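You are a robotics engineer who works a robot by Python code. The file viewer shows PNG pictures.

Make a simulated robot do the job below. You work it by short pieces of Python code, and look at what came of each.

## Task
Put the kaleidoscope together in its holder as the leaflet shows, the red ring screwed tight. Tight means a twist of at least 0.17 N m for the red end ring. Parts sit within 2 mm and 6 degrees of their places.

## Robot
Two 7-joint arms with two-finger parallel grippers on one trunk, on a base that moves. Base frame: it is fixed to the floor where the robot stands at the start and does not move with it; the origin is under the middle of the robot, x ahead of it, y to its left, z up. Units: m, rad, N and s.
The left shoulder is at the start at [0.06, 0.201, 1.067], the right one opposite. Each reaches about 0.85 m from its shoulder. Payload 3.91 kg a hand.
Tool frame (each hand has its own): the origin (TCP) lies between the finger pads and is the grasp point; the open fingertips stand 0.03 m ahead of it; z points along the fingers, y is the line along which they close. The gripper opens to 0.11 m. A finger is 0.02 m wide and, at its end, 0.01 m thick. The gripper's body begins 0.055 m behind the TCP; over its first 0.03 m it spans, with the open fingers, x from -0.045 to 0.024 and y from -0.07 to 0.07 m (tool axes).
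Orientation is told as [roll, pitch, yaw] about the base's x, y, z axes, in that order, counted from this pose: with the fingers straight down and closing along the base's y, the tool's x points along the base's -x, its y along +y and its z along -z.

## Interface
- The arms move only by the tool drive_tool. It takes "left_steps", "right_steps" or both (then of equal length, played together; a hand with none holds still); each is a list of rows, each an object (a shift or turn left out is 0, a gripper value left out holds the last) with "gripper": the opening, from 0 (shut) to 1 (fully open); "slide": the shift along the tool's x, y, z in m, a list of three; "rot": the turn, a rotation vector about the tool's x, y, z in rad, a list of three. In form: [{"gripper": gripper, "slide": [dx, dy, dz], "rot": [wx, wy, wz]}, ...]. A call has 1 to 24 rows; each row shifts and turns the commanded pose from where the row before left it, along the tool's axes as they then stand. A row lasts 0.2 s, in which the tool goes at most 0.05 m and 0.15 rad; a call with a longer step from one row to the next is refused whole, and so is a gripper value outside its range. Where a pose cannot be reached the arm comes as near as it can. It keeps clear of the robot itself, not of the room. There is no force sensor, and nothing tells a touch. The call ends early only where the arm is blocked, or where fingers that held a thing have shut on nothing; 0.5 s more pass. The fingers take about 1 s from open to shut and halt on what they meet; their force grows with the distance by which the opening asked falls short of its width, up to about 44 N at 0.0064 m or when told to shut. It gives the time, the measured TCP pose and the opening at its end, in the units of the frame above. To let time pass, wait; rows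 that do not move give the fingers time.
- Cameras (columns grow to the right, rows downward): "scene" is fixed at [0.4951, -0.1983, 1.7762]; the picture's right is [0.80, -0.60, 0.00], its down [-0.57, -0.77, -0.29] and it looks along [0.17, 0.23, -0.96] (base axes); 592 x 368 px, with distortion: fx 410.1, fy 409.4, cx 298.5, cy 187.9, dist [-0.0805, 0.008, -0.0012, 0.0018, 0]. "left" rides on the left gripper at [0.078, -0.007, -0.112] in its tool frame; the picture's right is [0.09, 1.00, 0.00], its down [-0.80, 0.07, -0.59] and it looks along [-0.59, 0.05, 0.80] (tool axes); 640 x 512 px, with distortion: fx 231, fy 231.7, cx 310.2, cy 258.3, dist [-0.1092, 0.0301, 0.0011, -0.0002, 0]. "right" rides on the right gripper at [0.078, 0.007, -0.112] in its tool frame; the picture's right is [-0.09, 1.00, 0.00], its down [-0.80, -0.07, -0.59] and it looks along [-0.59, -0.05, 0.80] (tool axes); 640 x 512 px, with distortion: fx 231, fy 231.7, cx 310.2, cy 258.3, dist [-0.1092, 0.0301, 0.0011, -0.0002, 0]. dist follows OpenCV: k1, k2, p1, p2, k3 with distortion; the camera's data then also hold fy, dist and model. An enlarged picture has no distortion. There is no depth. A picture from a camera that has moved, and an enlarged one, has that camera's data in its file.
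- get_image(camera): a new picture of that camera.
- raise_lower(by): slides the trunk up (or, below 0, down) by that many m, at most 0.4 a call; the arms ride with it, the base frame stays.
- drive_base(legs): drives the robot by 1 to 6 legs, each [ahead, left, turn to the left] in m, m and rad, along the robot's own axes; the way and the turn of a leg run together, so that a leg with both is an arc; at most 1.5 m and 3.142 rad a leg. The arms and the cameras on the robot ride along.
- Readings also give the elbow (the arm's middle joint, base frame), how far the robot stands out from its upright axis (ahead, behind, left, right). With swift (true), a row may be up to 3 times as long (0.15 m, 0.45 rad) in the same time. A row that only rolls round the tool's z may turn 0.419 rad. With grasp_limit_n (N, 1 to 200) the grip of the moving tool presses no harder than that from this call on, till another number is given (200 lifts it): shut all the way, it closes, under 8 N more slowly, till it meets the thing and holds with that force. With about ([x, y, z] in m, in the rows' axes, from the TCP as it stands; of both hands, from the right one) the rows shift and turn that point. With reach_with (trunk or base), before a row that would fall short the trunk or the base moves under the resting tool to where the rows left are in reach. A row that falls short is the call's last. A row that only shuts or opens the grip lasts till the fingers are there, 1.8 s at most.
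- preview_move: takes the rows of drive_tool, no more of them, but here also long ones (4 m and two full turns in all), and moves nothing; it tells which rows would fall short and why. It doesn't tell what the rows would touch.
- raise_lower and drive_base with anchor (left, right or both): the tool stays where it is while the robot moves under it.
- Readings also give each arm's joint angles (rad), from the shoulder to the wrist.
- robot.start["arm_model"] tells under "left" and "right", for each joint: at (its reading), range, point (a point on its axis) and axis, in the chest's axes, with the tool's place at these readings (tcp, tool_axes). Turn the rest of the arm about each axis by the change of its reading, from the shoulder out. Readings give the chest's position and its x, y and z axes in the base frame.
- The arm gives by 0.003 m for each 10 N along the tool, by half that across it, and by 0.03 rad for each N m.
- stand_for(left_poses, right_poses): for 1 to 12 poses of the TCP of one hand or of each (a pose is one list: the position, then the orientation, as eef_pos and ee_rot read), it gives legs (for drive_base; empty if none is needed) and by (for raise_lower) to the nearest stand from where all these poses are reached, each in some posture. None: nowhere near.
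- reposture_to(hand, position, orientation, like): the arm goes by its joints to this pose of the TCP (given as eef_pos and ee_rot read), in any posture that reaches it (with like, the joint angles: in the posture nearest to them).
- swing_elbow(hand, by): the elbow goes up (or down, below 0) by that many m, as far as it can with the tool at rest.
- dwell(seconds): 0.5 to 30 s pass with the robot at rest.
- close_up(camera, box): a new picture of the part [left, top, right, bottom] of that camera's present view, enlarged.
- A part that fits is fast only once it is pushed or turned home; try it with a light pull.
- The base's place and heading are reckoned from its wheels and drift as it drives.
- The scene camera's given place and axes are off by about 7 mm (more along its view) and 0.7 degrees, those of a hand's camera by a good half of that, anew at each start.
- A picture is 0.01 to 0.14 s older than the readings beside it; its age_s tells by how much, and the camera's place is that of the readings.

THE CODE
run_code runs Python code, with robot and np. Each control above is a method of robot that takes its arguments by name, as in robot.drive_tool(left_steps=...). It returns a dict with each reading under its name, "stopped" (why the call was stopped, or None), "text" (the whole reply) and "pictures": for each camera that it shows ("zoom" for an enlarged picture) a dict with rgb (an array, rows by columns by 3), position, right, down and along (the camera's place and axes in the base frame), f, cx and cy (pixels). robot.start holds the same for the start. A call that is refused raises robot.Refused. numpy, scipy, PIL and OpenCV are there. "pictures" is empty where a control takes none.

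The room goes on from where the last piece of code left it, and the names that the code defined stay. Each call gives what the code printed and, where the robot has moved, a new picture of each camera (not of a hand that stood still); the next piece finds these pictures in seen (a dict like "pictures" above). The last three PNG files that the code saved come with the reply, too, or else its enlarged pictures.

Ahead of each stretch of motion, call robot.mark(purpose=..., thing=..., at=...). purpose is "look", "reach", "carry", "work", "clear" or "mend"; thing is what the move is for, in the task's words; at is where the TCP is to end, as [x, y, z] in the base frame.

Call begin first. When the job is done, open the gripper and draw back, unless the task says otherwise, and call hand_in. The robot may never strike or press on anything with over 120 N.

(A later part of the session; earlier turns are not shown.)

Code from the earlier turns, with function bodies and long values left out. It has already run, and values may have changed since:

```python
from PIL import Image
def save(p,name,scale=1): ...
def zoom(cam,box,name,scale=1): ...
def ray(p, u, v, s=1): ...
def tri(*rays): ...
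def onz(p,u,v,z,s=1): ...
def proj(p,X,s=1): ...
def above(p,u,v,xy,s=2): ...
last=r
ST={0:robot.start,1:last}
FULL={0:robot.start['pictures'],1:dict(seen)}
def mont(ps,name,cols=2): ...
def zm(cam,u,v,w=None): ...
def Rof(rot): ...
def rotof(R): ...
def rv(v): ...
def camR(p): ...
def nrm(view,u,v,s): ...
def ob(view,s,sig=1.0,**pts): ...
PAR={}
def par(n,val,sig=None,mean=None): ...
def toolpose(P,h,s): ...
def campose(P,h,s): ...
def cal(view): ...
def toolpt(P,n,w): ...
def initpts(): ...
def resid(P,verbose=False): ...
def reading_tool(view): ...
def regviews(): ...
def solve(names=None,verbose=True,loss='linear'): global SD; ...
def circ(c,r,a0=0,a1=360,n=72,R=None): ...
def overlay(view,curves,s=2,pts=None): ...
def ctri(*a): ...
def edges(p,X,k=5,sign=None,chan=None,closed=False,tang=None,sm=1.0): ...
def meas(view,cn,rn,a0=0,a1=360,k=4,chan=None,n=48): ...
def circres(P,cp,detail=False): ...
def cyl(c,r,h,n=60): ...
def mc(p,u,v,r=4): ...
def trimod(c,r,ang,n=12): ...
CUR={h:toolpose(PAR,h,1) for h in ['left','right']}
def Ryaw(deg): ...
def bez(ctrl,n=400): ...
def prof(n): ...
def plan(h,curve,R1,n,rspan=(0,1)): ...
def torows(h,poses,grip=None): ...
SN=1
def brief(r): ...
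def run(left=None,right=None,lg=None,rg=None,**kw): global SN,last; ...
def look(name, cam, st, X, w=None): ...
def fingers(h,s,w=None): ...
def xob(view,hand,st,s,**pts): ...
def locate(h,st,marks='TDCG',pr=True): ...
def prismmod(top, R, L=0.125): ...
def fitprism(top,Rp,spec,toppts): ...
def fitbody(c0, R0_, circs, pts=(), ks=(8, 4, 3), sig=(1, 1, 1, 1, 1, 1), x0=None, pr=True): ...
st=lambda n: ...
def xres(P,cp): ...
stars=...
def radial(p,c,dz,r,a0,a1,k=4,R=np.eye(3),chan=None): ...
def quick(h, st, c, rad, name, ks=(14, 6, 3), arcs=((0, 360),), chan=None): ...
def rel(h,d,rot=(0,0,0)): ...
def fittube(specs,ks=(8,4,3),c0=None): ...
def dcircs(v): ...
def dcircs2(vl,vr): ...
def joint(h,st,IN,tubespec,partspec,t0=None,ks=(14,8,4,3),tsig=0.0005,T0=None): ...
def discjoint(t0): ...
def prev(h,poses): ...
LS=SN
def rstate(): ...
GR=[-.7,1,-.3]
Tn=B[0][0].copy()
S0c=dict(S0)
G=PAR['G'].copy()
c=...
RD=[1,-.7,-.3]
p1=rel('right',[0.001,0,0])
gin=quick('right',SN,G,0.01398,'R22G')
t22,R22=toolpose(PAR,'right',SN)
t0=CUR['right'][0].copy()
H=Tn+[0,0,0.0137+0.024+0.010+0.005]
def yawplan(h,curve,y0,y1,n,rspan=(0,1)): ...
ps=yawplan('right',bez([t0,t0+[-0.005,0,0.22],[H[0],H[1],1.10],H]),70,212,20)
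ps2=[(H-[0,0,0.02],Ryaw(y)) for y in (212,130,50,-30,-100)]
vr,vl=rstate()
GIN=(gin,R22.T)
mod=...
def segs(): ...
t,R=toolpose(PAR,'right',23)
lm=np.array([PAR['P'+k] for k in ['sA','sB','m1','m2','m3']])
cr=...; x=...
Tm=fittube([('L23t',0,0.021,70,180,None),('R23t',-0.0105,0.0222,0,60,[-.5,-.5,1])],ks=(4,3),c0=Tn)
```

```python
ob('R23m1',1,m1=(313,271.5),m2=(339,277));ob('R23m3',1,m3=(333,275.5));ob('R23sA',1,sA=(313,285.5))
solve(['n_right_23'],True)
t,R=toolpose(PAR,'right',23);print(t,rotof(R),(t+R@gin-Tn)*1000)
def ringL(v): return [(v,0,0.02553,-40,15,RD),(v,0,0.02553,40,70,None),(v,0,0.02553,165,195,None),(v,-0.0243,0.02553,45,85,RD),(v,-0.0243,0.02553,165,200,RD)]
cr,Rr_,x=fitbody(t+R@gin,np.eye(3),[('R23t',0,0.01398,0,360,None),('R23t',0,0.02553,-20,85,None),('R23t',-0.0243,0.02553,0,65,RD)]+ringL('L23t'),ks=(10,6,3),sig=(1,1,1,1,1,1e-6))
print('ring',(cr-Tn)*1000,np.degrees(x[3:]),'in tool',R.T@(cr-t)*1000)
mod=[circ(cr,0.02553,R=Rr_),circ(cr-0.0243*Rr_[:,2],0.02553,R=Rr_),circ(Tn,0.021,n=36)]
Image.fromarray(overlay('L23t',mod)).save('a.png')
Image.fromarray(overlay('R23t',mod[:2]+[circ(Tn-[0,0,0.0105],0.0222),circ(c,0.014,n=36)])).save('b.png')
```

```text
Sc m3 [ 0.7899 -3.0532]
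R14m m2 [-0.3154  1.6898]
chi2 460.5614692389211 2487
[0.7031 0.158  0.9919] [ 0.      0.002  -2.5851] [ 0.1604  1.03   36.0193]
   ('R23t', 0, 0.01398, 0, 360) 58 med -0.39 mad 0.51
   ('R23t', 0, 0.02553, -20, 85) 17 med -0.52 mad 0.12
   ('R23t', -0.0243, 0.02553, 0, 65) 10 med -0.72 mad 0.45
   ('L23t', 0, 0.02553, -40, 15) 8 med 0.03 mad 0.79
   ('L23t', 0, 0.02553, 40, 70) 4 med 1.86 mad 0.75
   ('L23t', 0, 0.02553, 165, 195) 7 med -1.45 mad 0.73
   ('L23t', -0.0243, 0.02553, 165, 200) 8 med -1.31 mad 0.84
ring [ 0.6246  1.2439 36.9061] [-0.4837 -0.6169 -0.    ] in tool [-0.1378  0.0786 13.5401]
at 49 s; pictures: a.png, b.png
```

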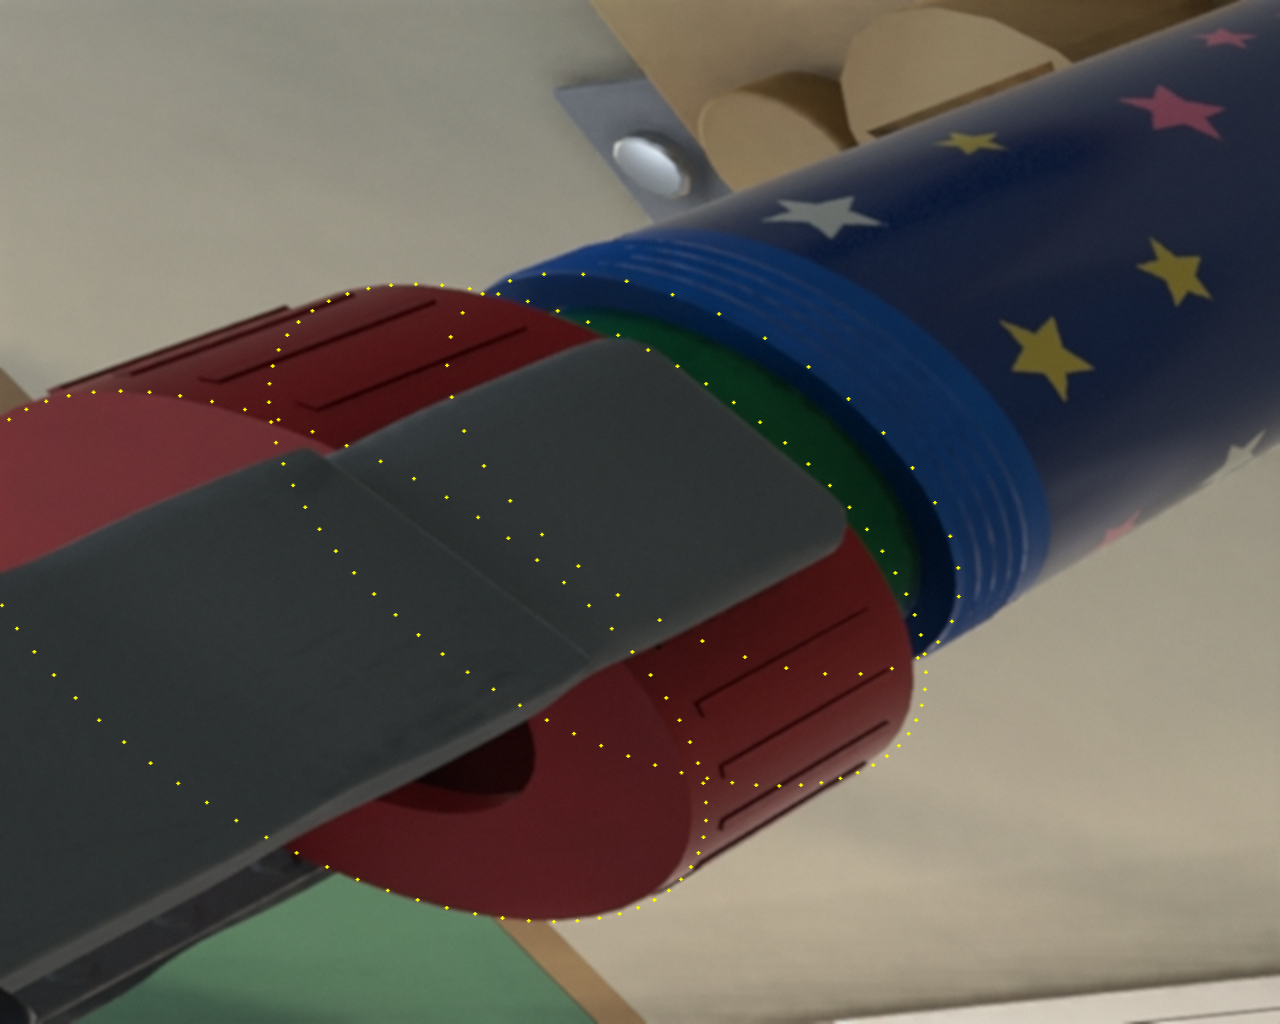

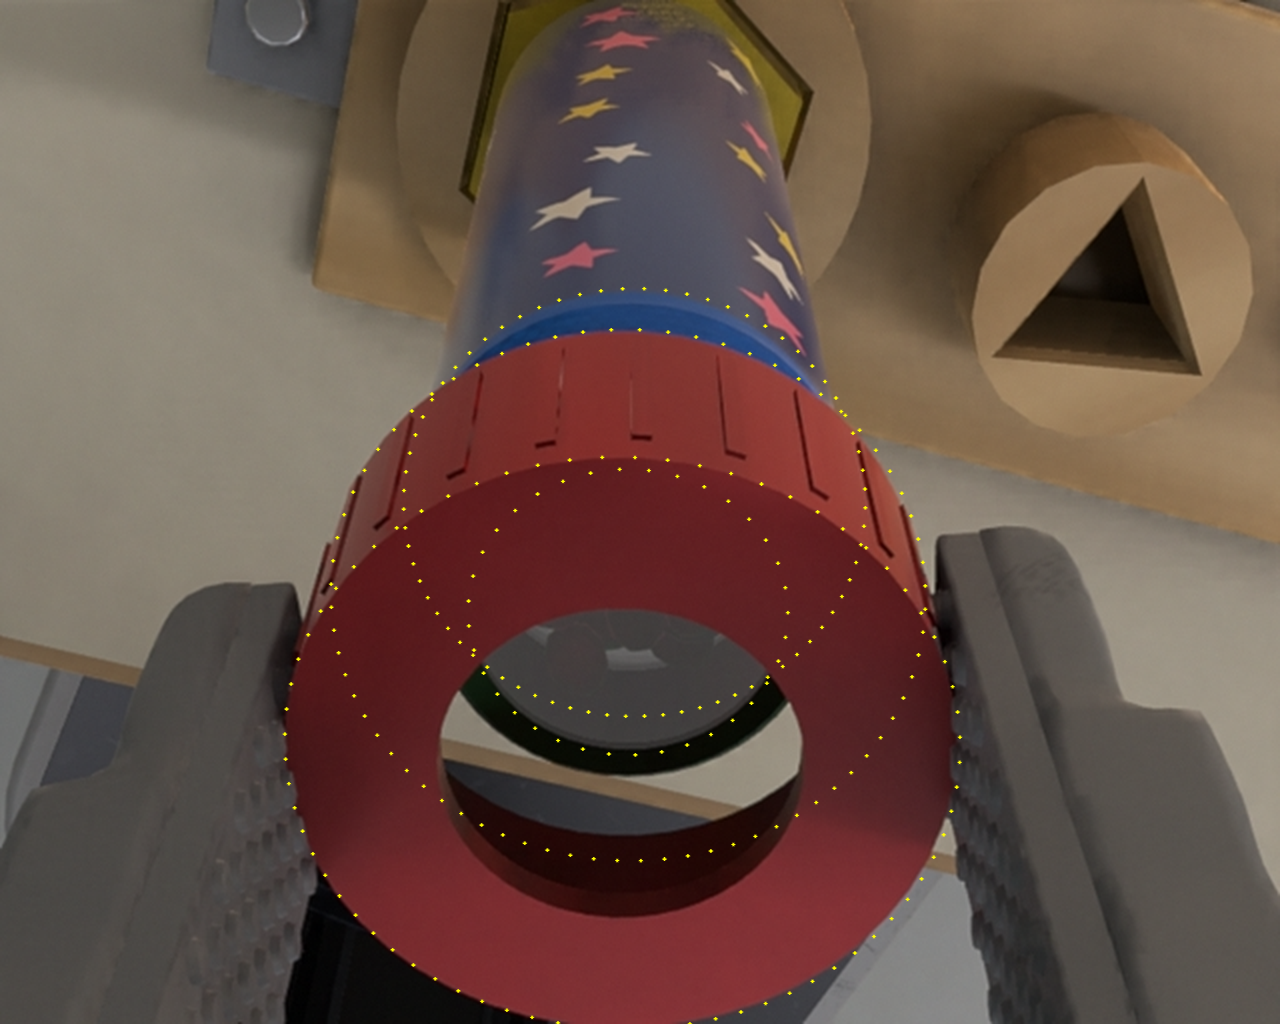

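```python
Cc=c.copy()
def ringL(v): return [(v,0,0.02553,-40,15,RD),(v,0,0.02553,45,75,[1,1,1]),(v,0,0.02553,165,195,[1,1,1]),(v,-0.0243,0.02553,50,80,RD),(v,-0.0243,0.02553,165,200,RD),(v,0,0.01398,10,70,[1,0,0])]
t,R,B=joint('right',23,GIN,[('R23t',0,0.01398,165,260,GR),('R23t',-0.001,0.01745,165,260,[1,1,1])],ringL('L23t'),t+[0.0003,-0.0005,0.001],ks=(7,5,3,3),tsig=0.00002,T0=Cc)
print('ring-Tn',(B[1][0]-Tn)*1000)
cr,Rr_=B[1]
mod=[circ(cr,0.02553,R=Rr_),circ(cr-0.0243*Rr_[:,2],0.02553,R=Rr_),circ(Tn,0.021,n=36)]
Image.fromarray(overlay('L23t',mod)).save('a.png')
Image.fromarray(overlay('R23t',mod[:2]+[circ(Tn-[0,0,0.0105],0.022),circ(Cc,0.014,n=36),stars[:11]])).save('b.png')
```

```text
0 ('R23t', 0, 0.01398, 165, 260) 13 med 0.28 mad 0.21
   0 ('R23t', -0.001, 0.01745, 165, 260) 19 med -0.06 mad 0.10
   1 ('L23t', 0, 0.02553, 45, 75) 2 med 0.73 mad 0.12
   1 ('L23t', 0, 0.02553, 165, 195) 4 med 0.00 mad 0.04
   1 ('L23t', -0.0243, 0.02553, 50, 80) 7 med -0.21 mad 0.57
tool [0.7033 0.1581 0.9932] [ 0.0008  0.002  -2.5839] tube shift [-0.0131 -0.0133] part top - tube [ 0.6573  0.7625 27.2211] part axis deg [-0.2976 -0.1313]
ring-Tn [ 0.4198  1.1913 37.3573]
at 49 s; pictures: a.png, b.png
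```

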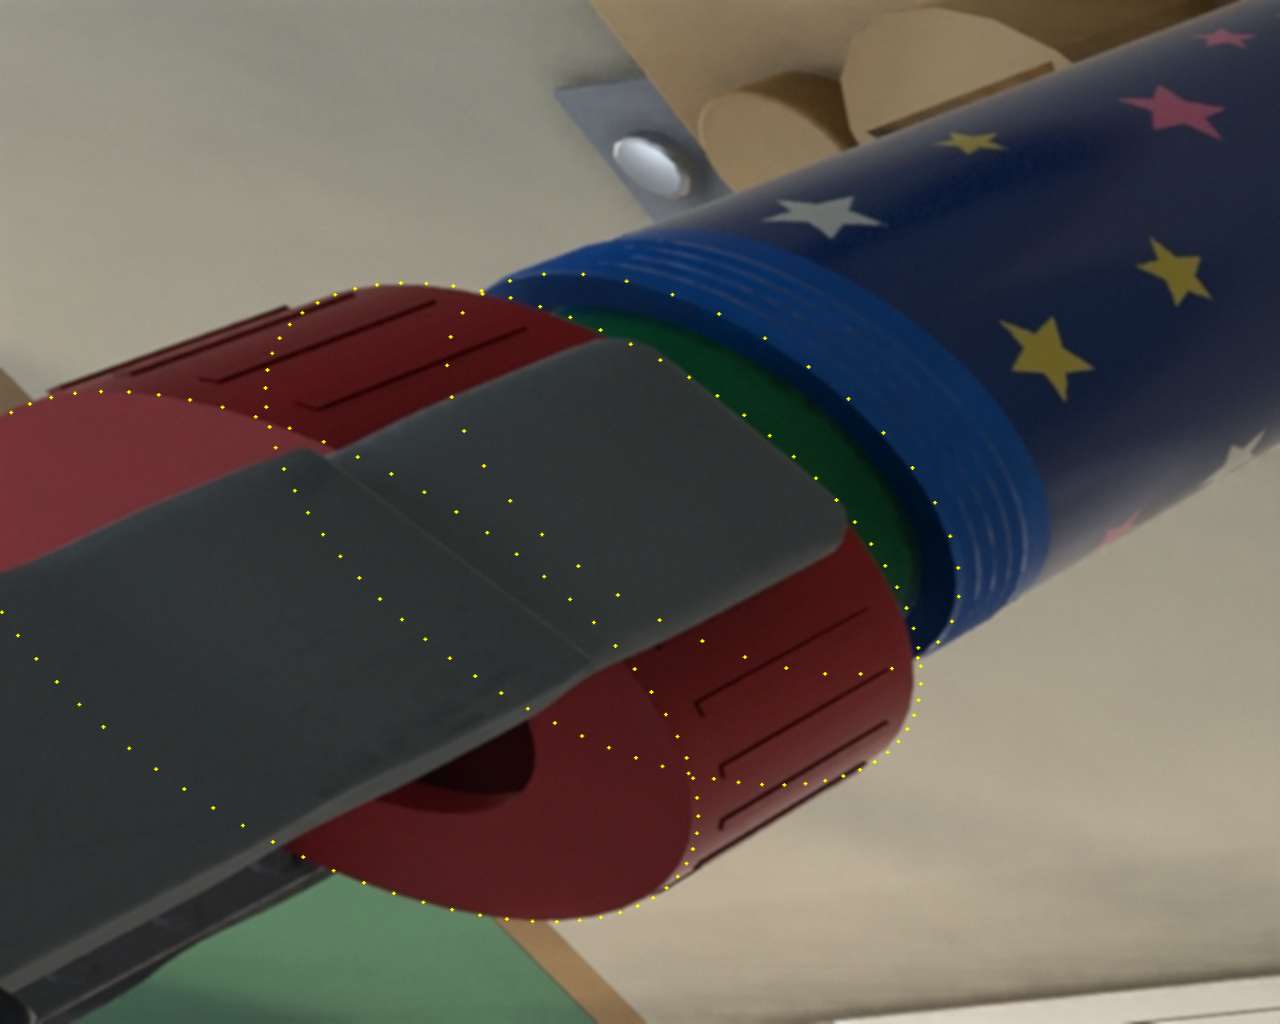

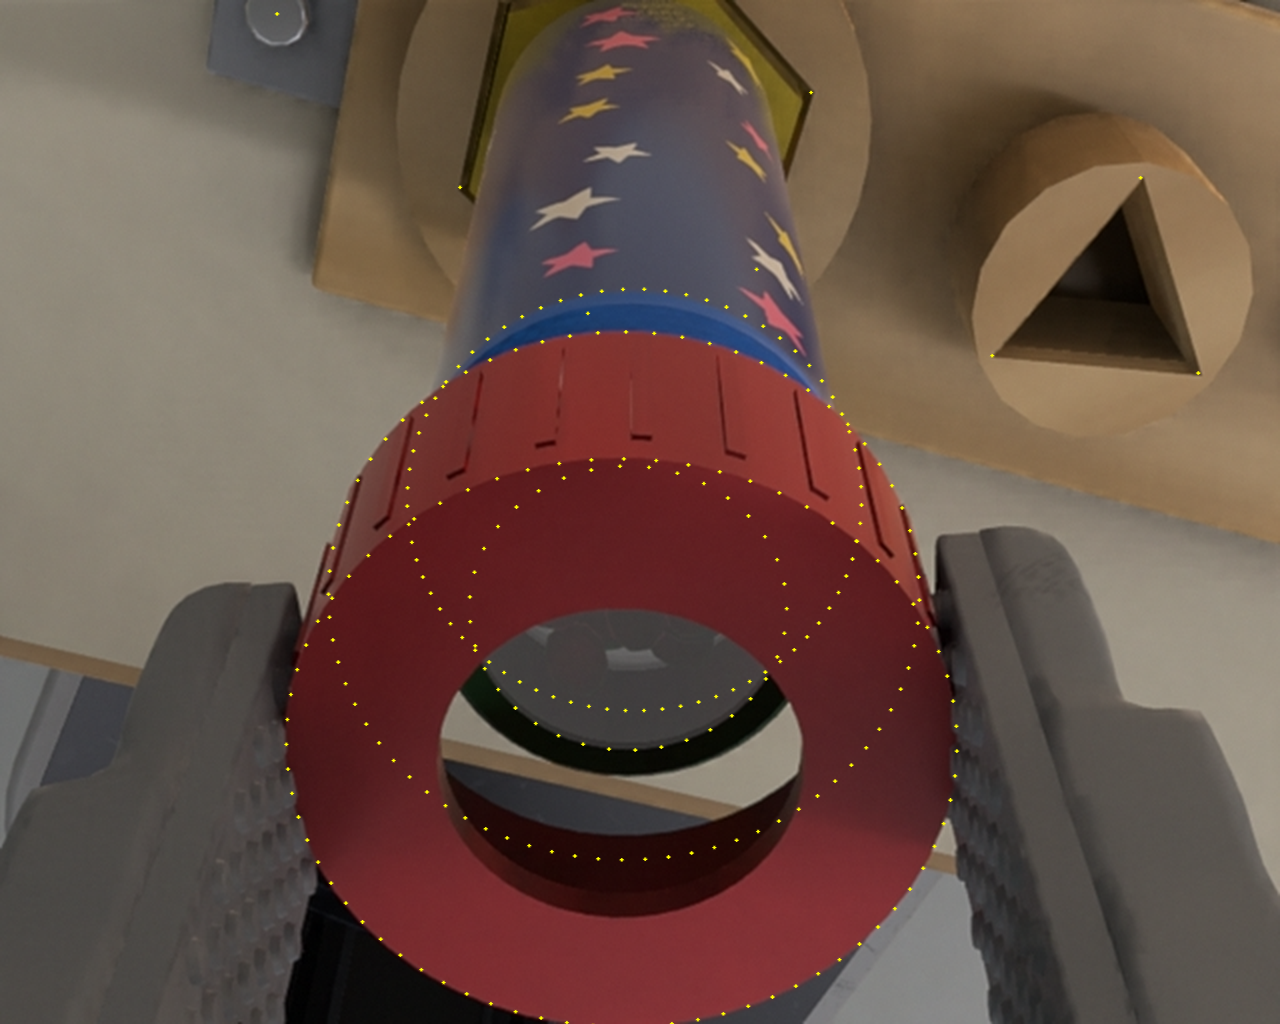

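```python
CUR['right']=(t,R)
d=np.array([-0.00055,-0.0011,0])
r=run(right=[(t+d+[0,0,-z],R) for z in (0.003,0.0075,0.011,0.0135,0.0155)])
def rstate():
    s=SN;vr,vl='R%dt'%s,'L%dt'%s
    look(vr,'right',s,Tn+[0,0,0.005],150);look(vl,'left',LS,Tn,110)
    return vr,vl
vr,vl=rstate()
def ringjoint(t0,yaw):
    a=yaw
    cr,_,x=fitbody(toolpose(PAR,'right',SN)[0]+toolpose(PAR,'right',SN)[1]@GIN[0],np.eye(3),[(vr,0,0.02553,a+130,a+230,None),(vr,0,0.02553,a-45,a+45,RD),(vr,0,0.01398,a+100,a+260,RD)],ks=(8,4,3),sig=(1,1,1,1e-6,1e-6,1e-6),pr=False)
    tt,Rt=toolpose(PAR,'right',SN);g=Rt.T@(cr-tt);print('ring in tool',g*1000)
    t,R,B=joint('right',SN,(g,GIN[1]),[(vr,0,0.01398,a-45,a+45,GR)],ringL(vl),t0,ks=(8,6,5,5),tsig=0.00002,T0=Cc)
    print('ring-Tn',(B[1][0]-Tn)*1000)
    cr,Rr_=B[1]
    mod=[circ(cr,0.02553,R=Rr_),circ(cr-0.0243*Rr_[:,2],0.02553,R=Rr_),np.array([PAR['Pw5'],PAR['Py7'],PAR['PsA']])]
    Image.fromarray(overlay(vl,mod)).save('a.png')
    Image.fromarray(overlay(vr,mod[:1]+[circ(Cc,0.014,n=36),stars[:11]])).save('b.png')
    return t,R,B,g
t,R,B,g=ringjoint(CUR['right'][0],212)
```

```text
station 24
stopped: None t 50.0
left [0.6533, 0.4209, 1.0488] [-0.003, 0.001, 0.002] 0.0397 [0.197, 0.208, -0.234, 1.621, -0.291, 1.185, -0.323]
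right [0.703, 0.158, 0.978] [0.001, 0.002, -2.586] 0.0502 [-0.377, 1.194, 0.813, 1.161, -0.976, 1.443, -2.454]
chest [0.251, 0.0005, 1.0659]
ring in tool [-0.6068 -0.0262 14.4099]
   0 ('R24t', 0, 0.01398, 167, 257) 15 med 0.28 mad 0.20
   1 ('L24t', 0, 0.02553, -40, 15) 2 med -1.65 mad 0.17
   1 ('L24t', 0, 0.02553, 45, 75) 6 med 0.59 mad 0.38
   1 ('L24t', 0, 0.02553, 165, 195) 6 med -0.61 mad 1.31
   1 ('L24t', -0.0243, 0.02553, 50, 80) 7 med -0.04 mad 0.84
tool [0.7035 0.1573 0.9792] [-0.0025  0.0031 -2.5863] tube shift [-0.0159 -0.0218] part top - tube [ 0.8515  0.0642 13.2065] part axis deg [-0.2492 -0.3223]
ring-Tn [ 0.6112  0.4846 23.3428]
at 50 s; pictures: scene, right, a.png, b.png
```

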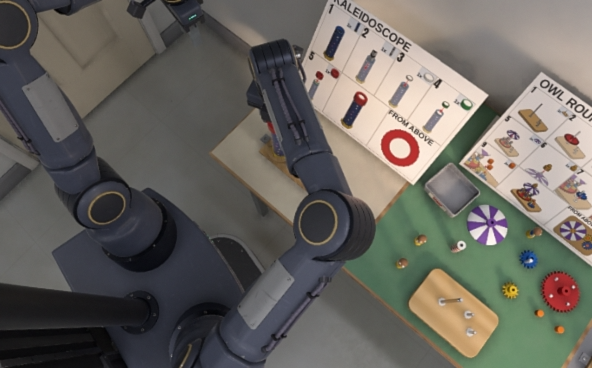

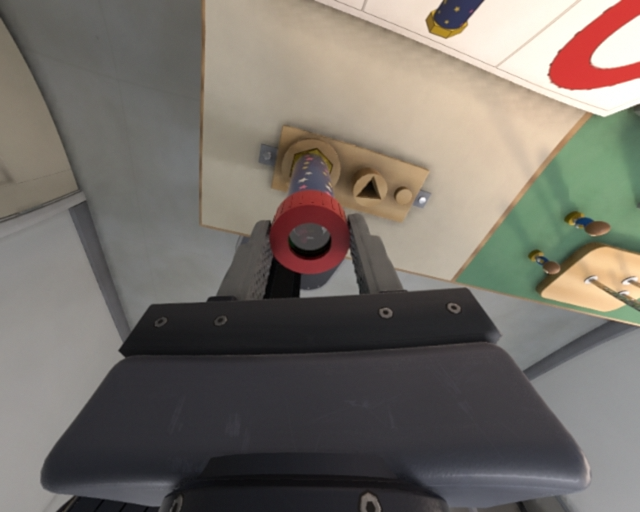

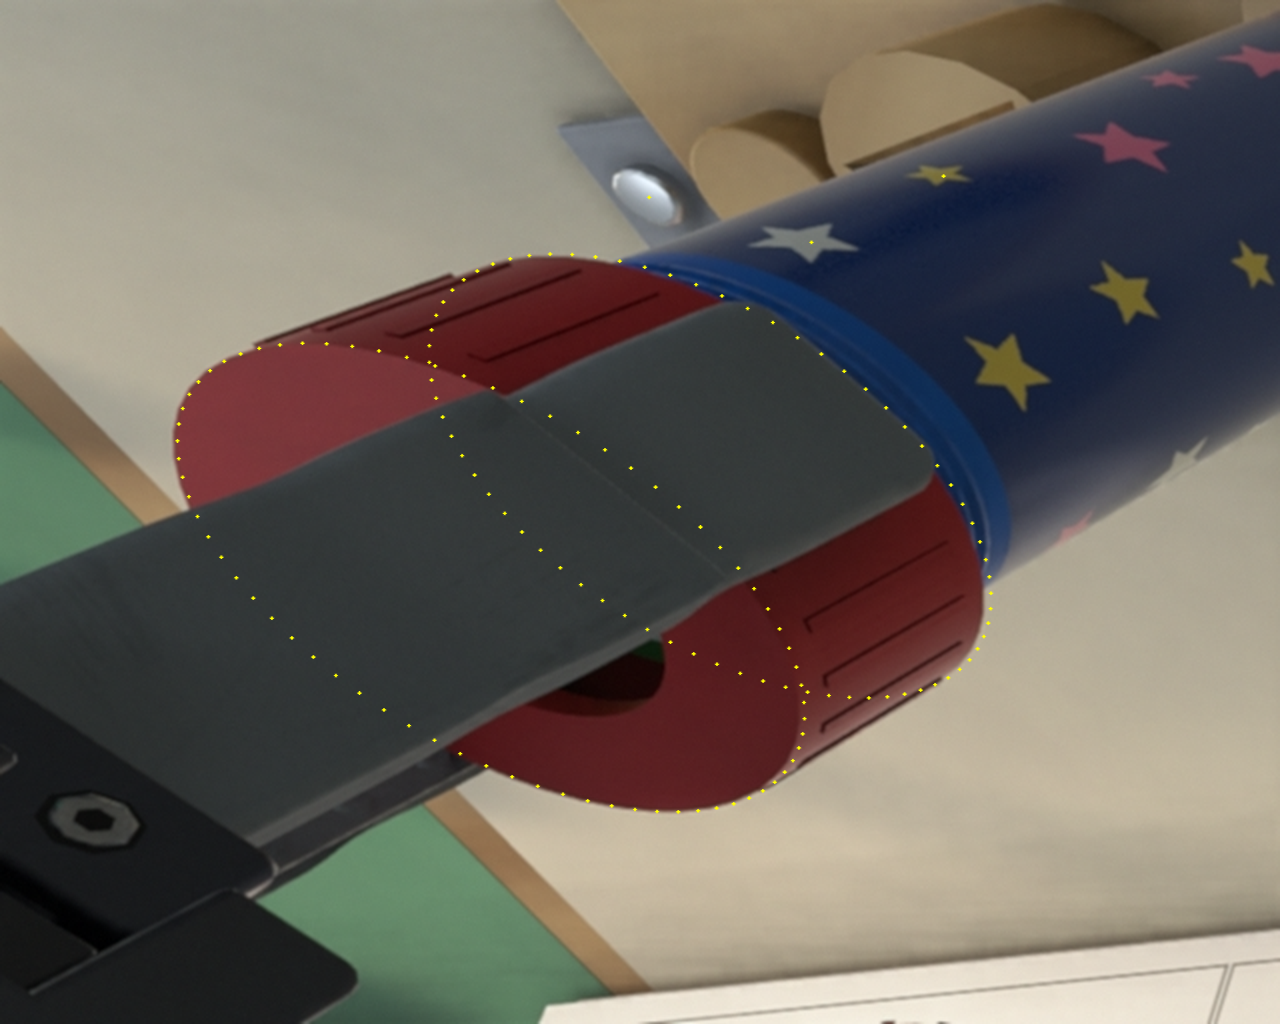

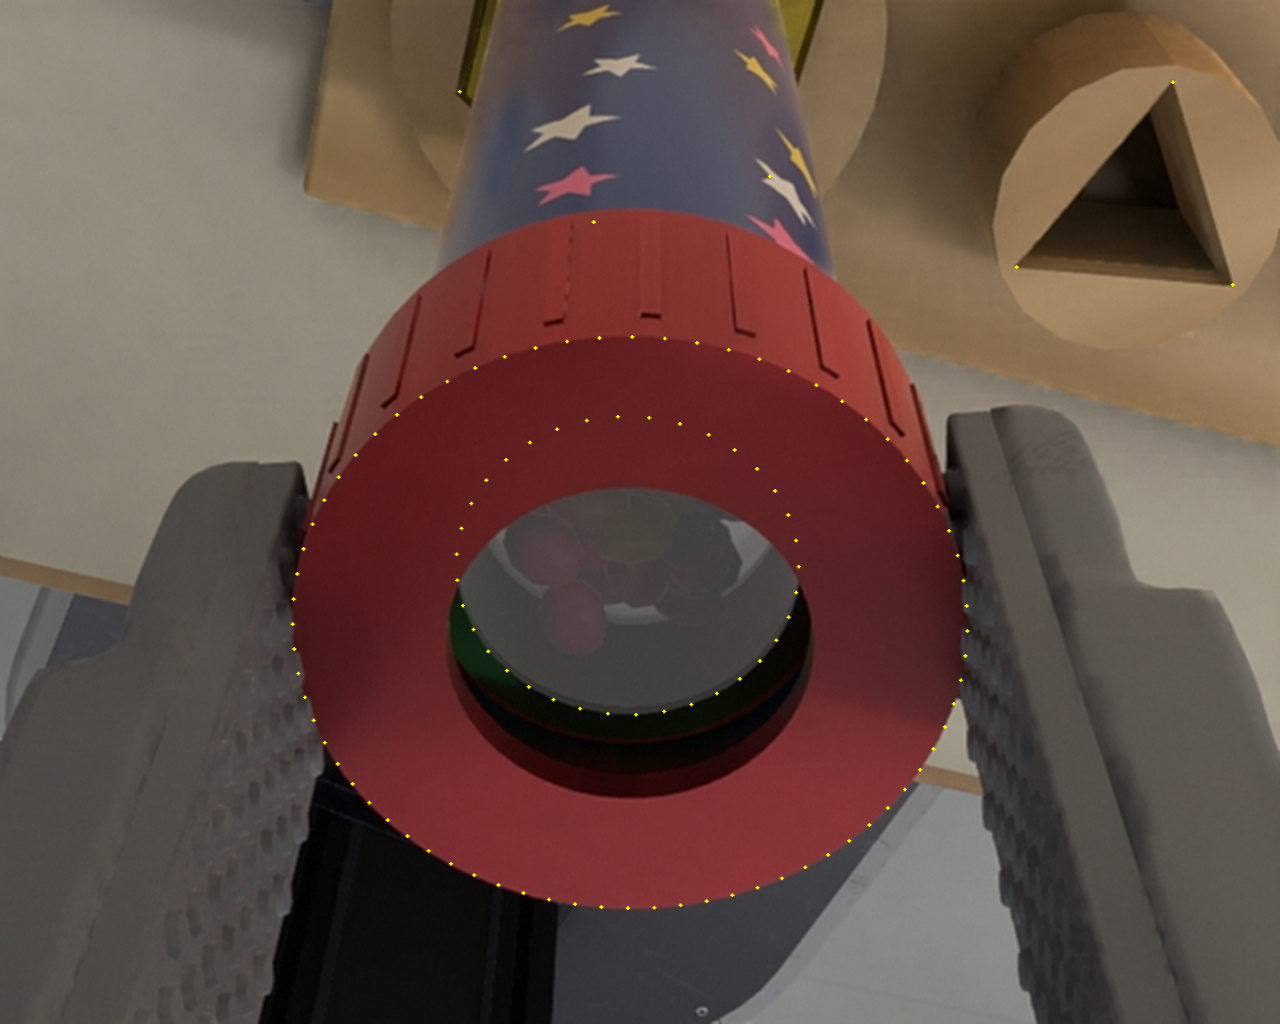

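```python
CUR['right']=(t,R)
d=np.array([-0.0006,-0.0003,0])
r=run(right=[(t+d+[0,0,-z],R) for z in (0.0008,0.0022,0.0036)])
vr,vl=rstate()
t,R,B,g=ringjoint(toolpose(PAR,'right',SN)[0]+PAR['n_right_24'][:3],212)
```

```text
station 25
stopped: None t 50.8
left [0.6532, 0.4209, 1.0489] [-0.003, 0.001, 0.002] 0.0397 [0.197, 0.208, -0.234, 1.621, -0.291, 1.185, -0.323]
right [0.7003, 0.1568, 0.9752] [0.001, 0.002, -2.586] 0.0502 [-0.374, 1.194, 0.812, 1.173, -0.977, 1.435, -2.447]
chest [0.2509, 0.0005, 1.066]
ring in tool [-0.6006 -0.0213 14.4151]
   0 ('R25t', 0, 0.01398, 167, 257) 13 med 0.28 mad 0.20
   1 ('L25t', 0, 0.02553, -40, 15) 1 med -0.46 mad 0.00
   1 ('L25t', 0, 0.02553, 45, 75) 6 med 0.62 mad 0.32
   1 ('L25t', 0, 0.02553, 165, 195) 6 med 0.03 mad 0.14
   1 ('L25t', -0.0243, 0.02553, 50, 80) 6 med -0.14 mad 0.43
   1 ('L25t', -0.0243, 0.02553, 165, 200) 1 med 2.25 mad 0.00
tool [0.702  0.157  0.9763] [ 0.0023  0.0042 -2.5857] tube shift [-0.0353 -0.5662] part top - tube [-0.557   0.2472 10.2735] part axis deg [-0.4462 -0.1229]
ring-Tn [-0.8167  0.1231 20.4097]
at 51 s; pictures: scene, right, a.png, b.png
```

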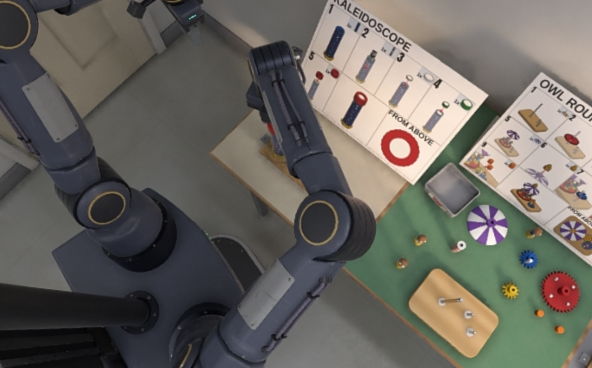

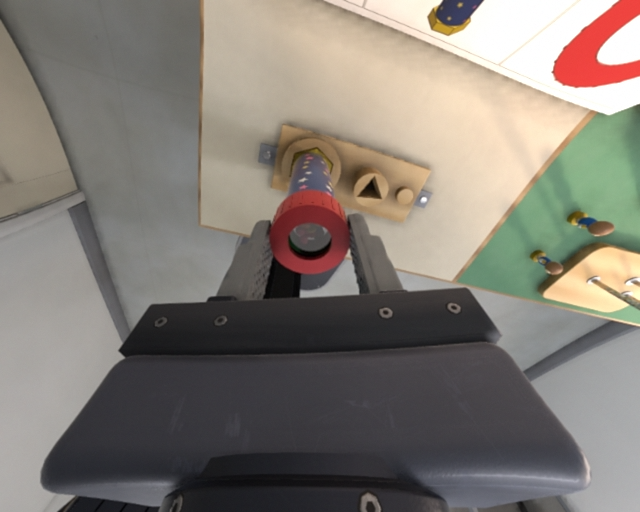

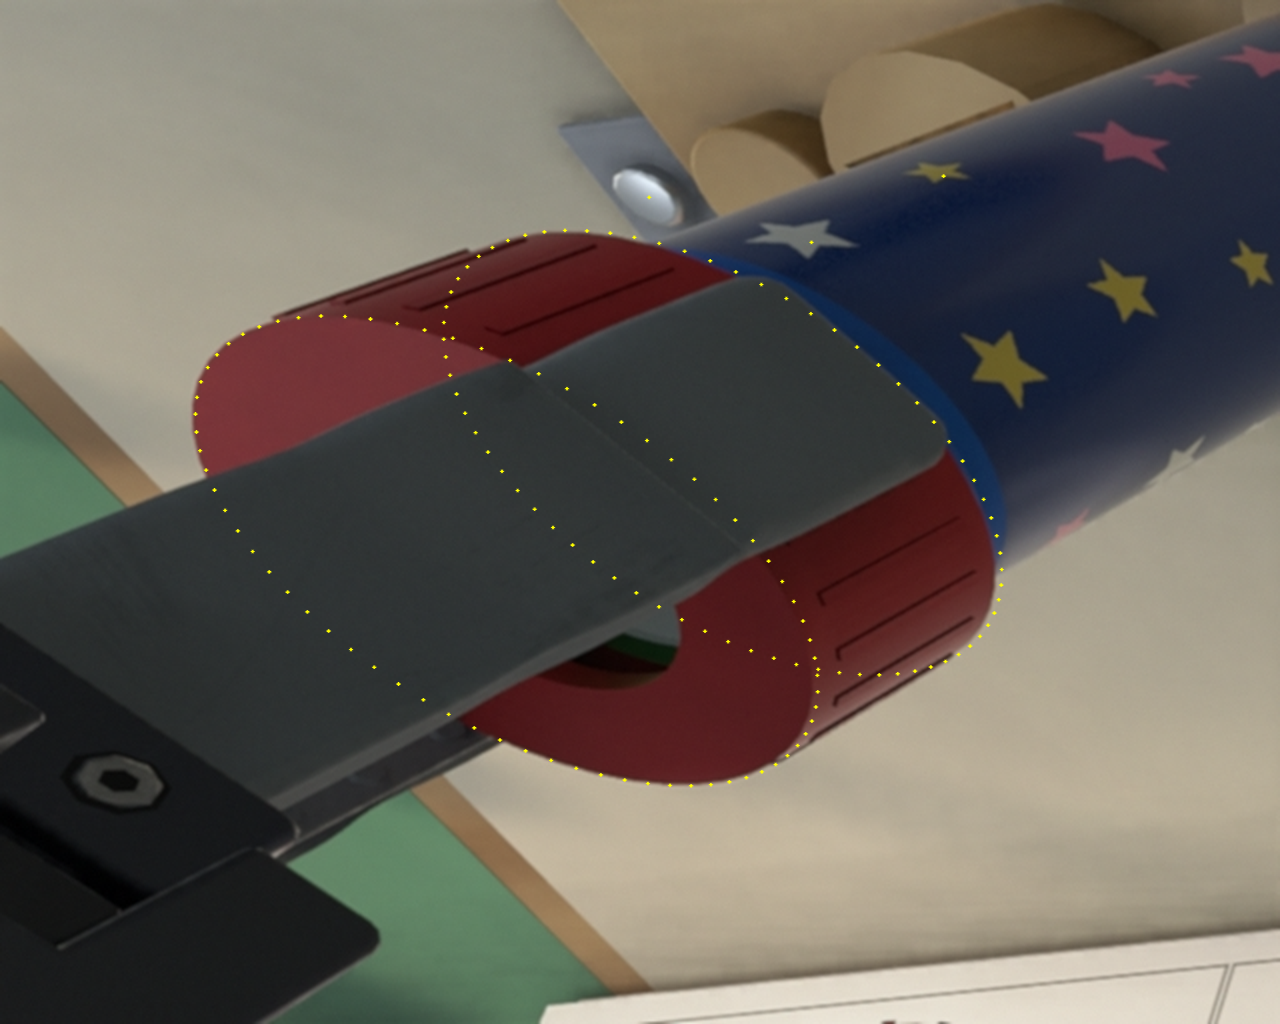

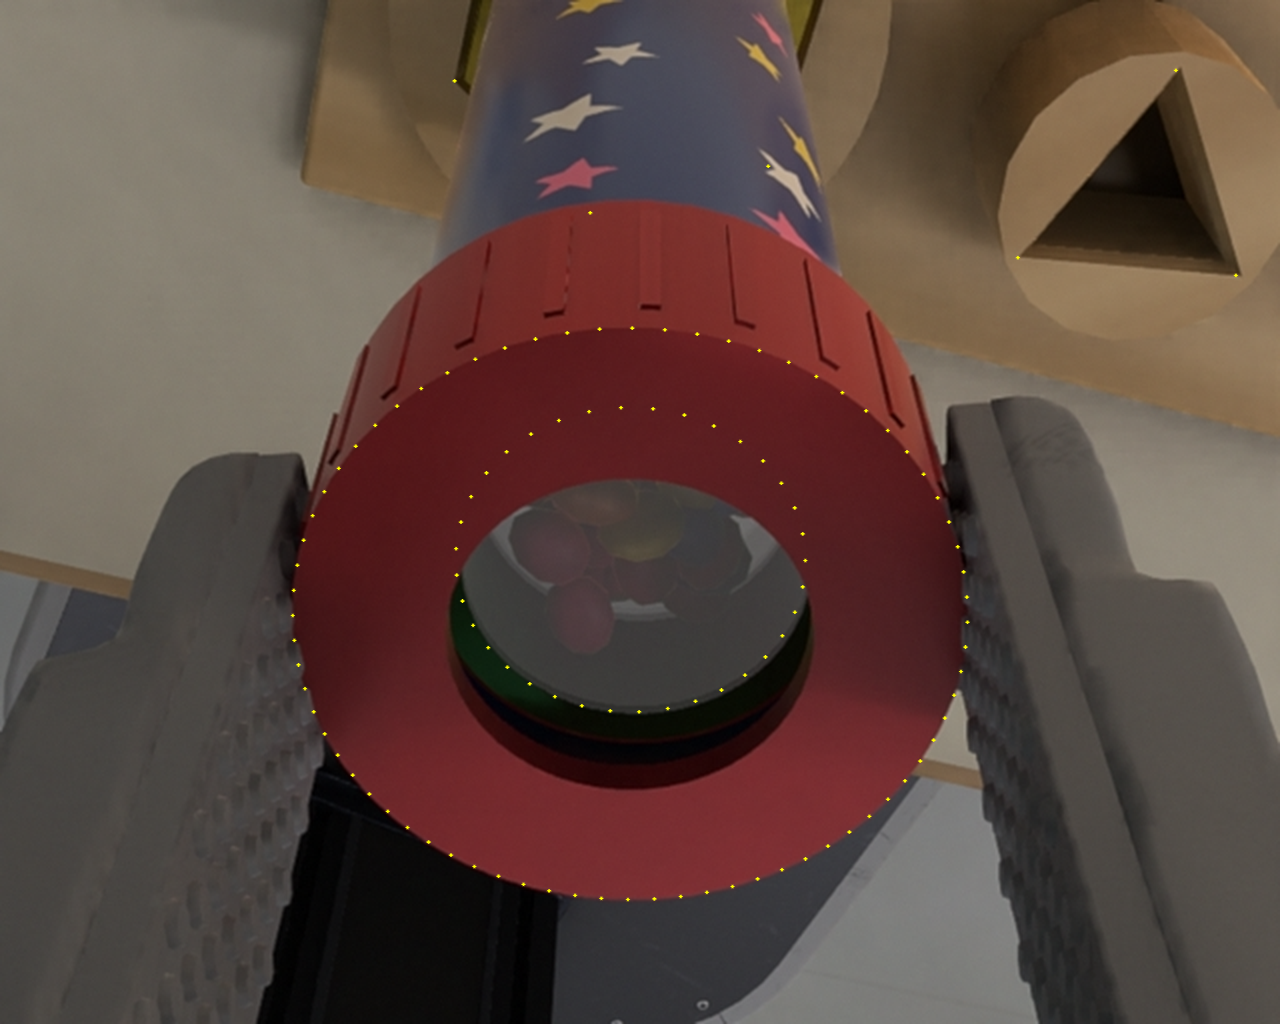

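```python
CUR['right']=(t,R)
d=np.array([0.0005,-0.0001,0])
robot.mark(purpose='work',thing='red end ring',at=[float(x) for x in Tn+[0,0,0.028]])
r=run(right=[(t+d+[0,0,-z],R) for z in (0.001,0.0022)])
vr,vl=rstate()
t,R,B,g=ringjoint(t+d-[0,0,0.001],212)
```

```text
station 26
stopped: None t 51.5
left [0.6531, 0.4208, 1.0489] [-0.003, 0.001, 0.002] 0.0397 [0.197, 0.209, -0.234, 1.621, -0.291, 1.183, -0.323]
right [0.7007, 0.1568, 0.9751] [0.001, 0.004, -2.586] 0.0502 [-0.374, 1.196, 0.81, 1.169, -0.977, 1.433, -2.449]
chest [0.2506, 0.0004, 1.0661]
ring in tool [-0.5219 -0.0227 14.3239]
   0 ('R26t', 0, 0.01398, 167, 257) 13 med 0.73 mad 1.73
   1 ('L26t', 0, 0.02553, -40, 15) 1 med 0.30 mad 0.00
   1 ('L26t', 0, 0.02553, 45, 75) 6 med 0.11 mad 0.20
   1 ('L26t', 0, 0.02553, 165, 195) 6 med 0.54 mad 0.37
   1 ('L26t', -0.0243, 0.02553, 50, 80) 5 med 0.29 mad 0.42
   1 ('L26t', -0.0243, 0.02553, 165, 200) 1 med -0.62 mad 0.00
tool [0.7034 0.155  0.9746] [ 0.0011  0.0028 -2.5859] tube shift [-0.0138 -0.014 ] part top - tube [ 0.8388 -2.2647  8.6912] part axis deg [-0.3428 -0.139 ]
ring-Tn [ 0.6005 -1.8365 18.8274]
at 51 s; pictures: scene, a.png, b.png
```

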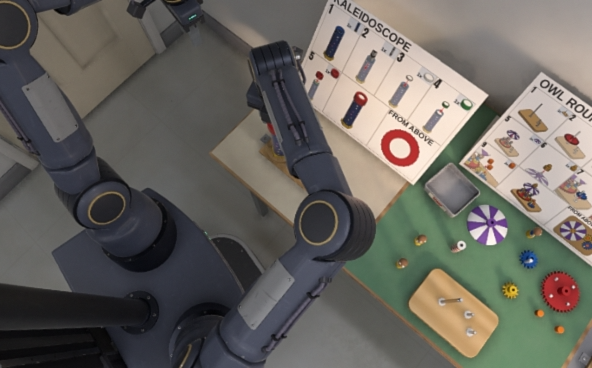

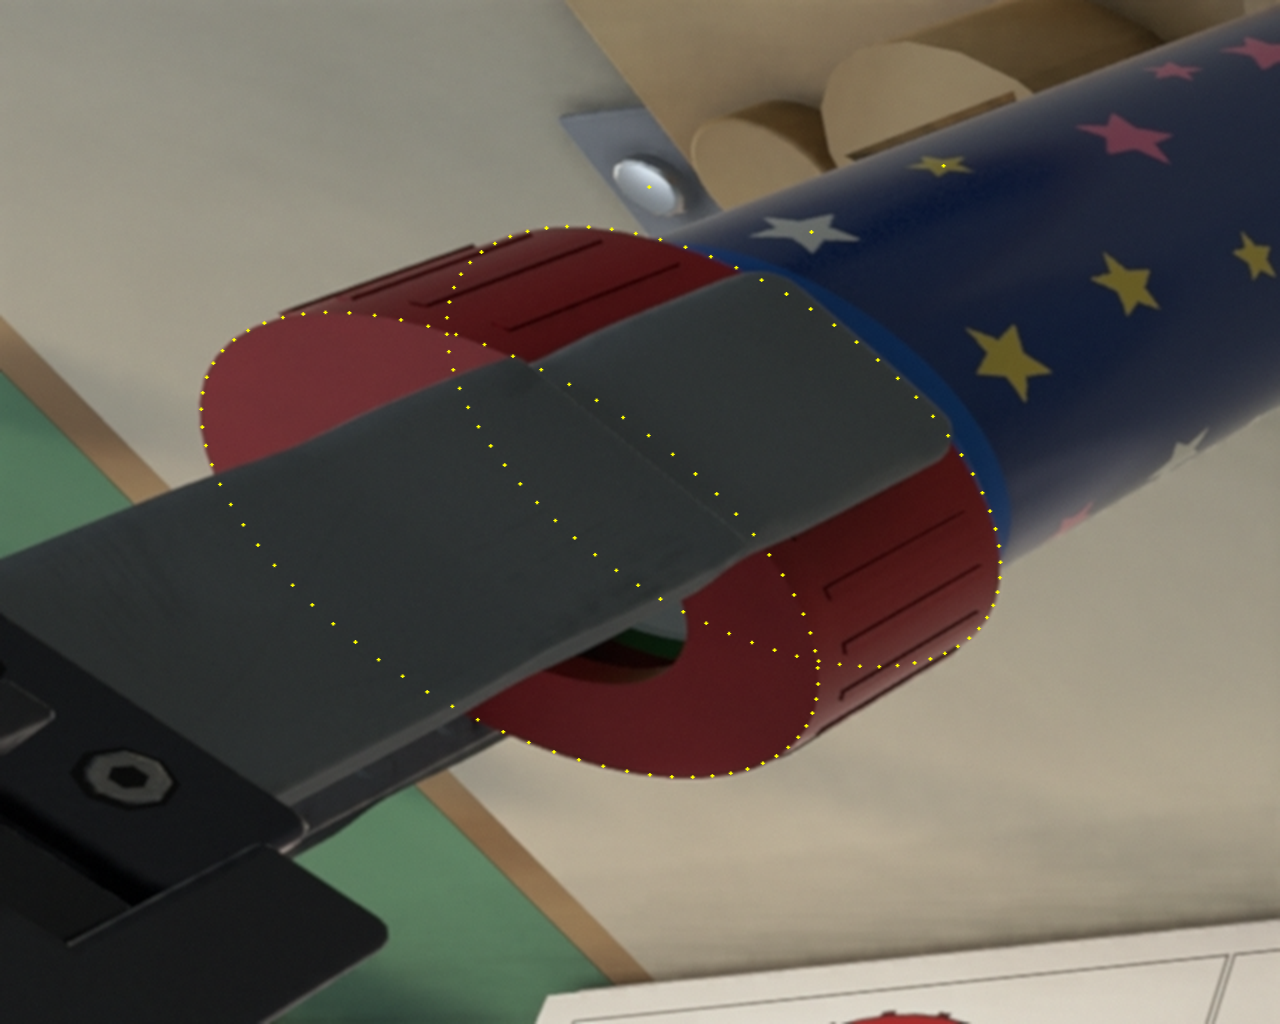

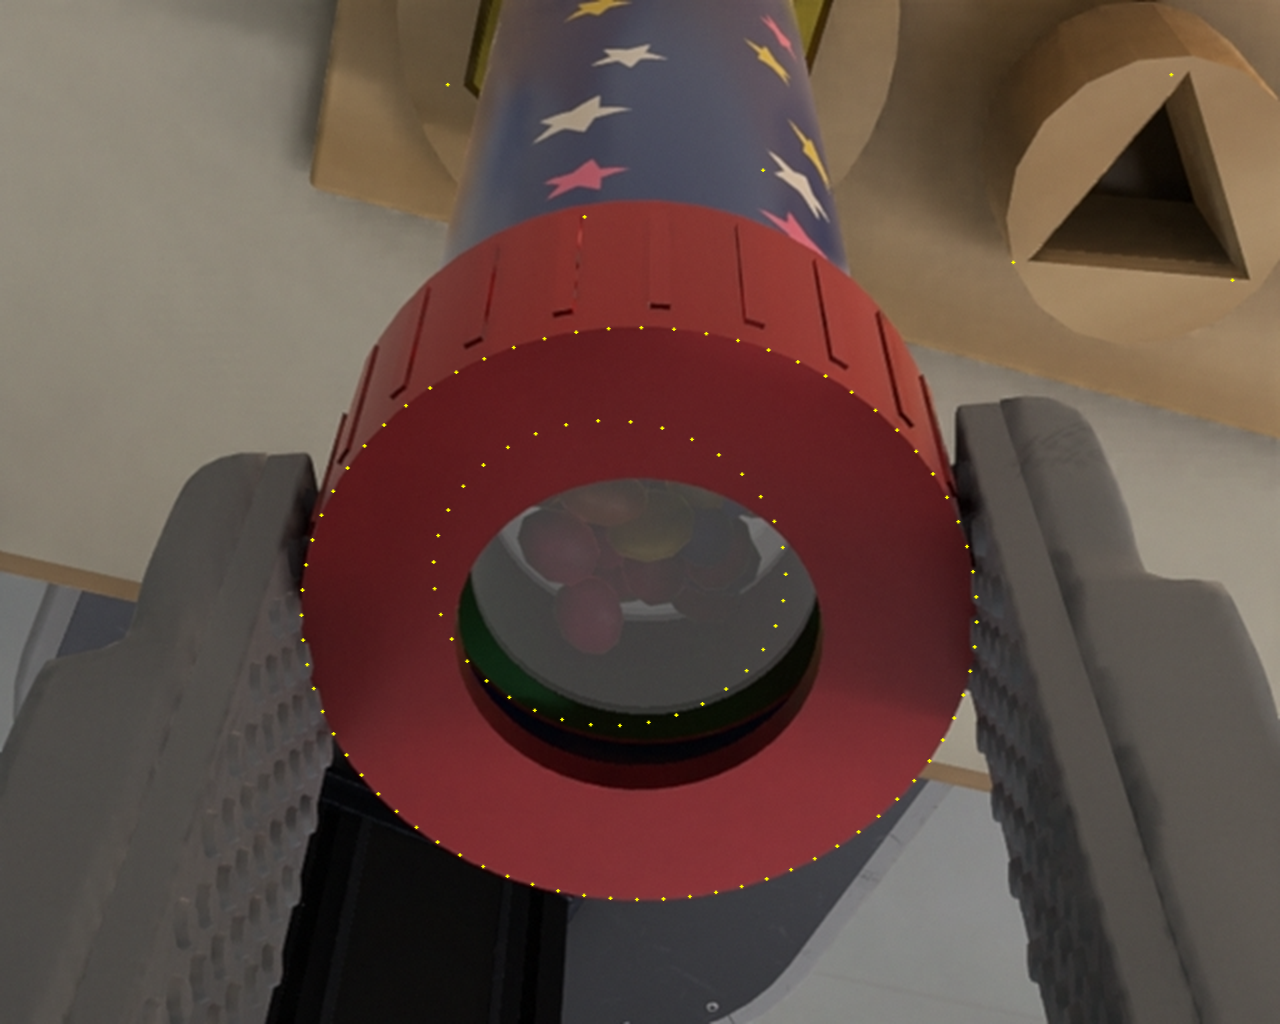

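```python
def roll(total,n,grip=None,pre=(),post=(),**kw):
    global SN,last
    v=np.minimum(1,np.minimum(np.arange(n)+0.7,np.arange(n)[::-1]+0.6)/2.0);a=v/v.sum()*total
    rows=list(pre)+[{'rot':[0,0,float(x)]} for x in a]+list(post)
    if kw.pop('dry',False): return robot.preview_move(right_steps=rows)['text'],np.abs(a).max()
    r=robot.drive_tool(right_steps=rows,**kw)
    SN+=1;ST[SN]=r;last=r;print('station',SN);brief(r);return r
txt=roll(5.15,16,dry=True);print(txt)
def side(z0):
    # ring on the tube's axis, seen from the parked left camera
    s=SN;vr,vl=rstate()
    p=cal(vl);im=p['rgb'].astype(float)
    red=(im[...,0]>1.6*im[...,1])&(im[...,0]>1.6*im[...,2])
    ys,xs=np.nonzero(red)
    return vr,vl
if 'every row' in txt[0]:
    r=roll(5.15,16)
    vr,vl=rstate()
    ref=[circ(Tn+[0,0,z],0.02553,n=60) for z in (0.0204,)]+[np.array([PAR['Pw5'],PAR['Py7'],PAR['PsA']])]
    Image.fromarray(overlay(vl,ref)).save('a.png');Image.fromarray(overlay(vr,[stars[:11]])).save('b.png')
```

```text
('every row is in reach', np.float64(0.3601398601398601))
station 27
stopped: None t 55.0
left [0.6532, 0.4209, 1.0489] [-0.003, 0.001, 0.002] 0.0397 [0.197, 0.208, -0.232, 1.62, -0.291, 1.187, -0.323]
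right [0.7027, 0.156, 0.9748] [0.0, 0.004, -1.453] 0.0502 [-0.833, 1.047, -0.129, 1.169, -0.15, 1.171, 2.276]
chest [0.2506, 0.0007, 1.0656]
at 55 s; pictures: scene, right, a.png, b.png
```

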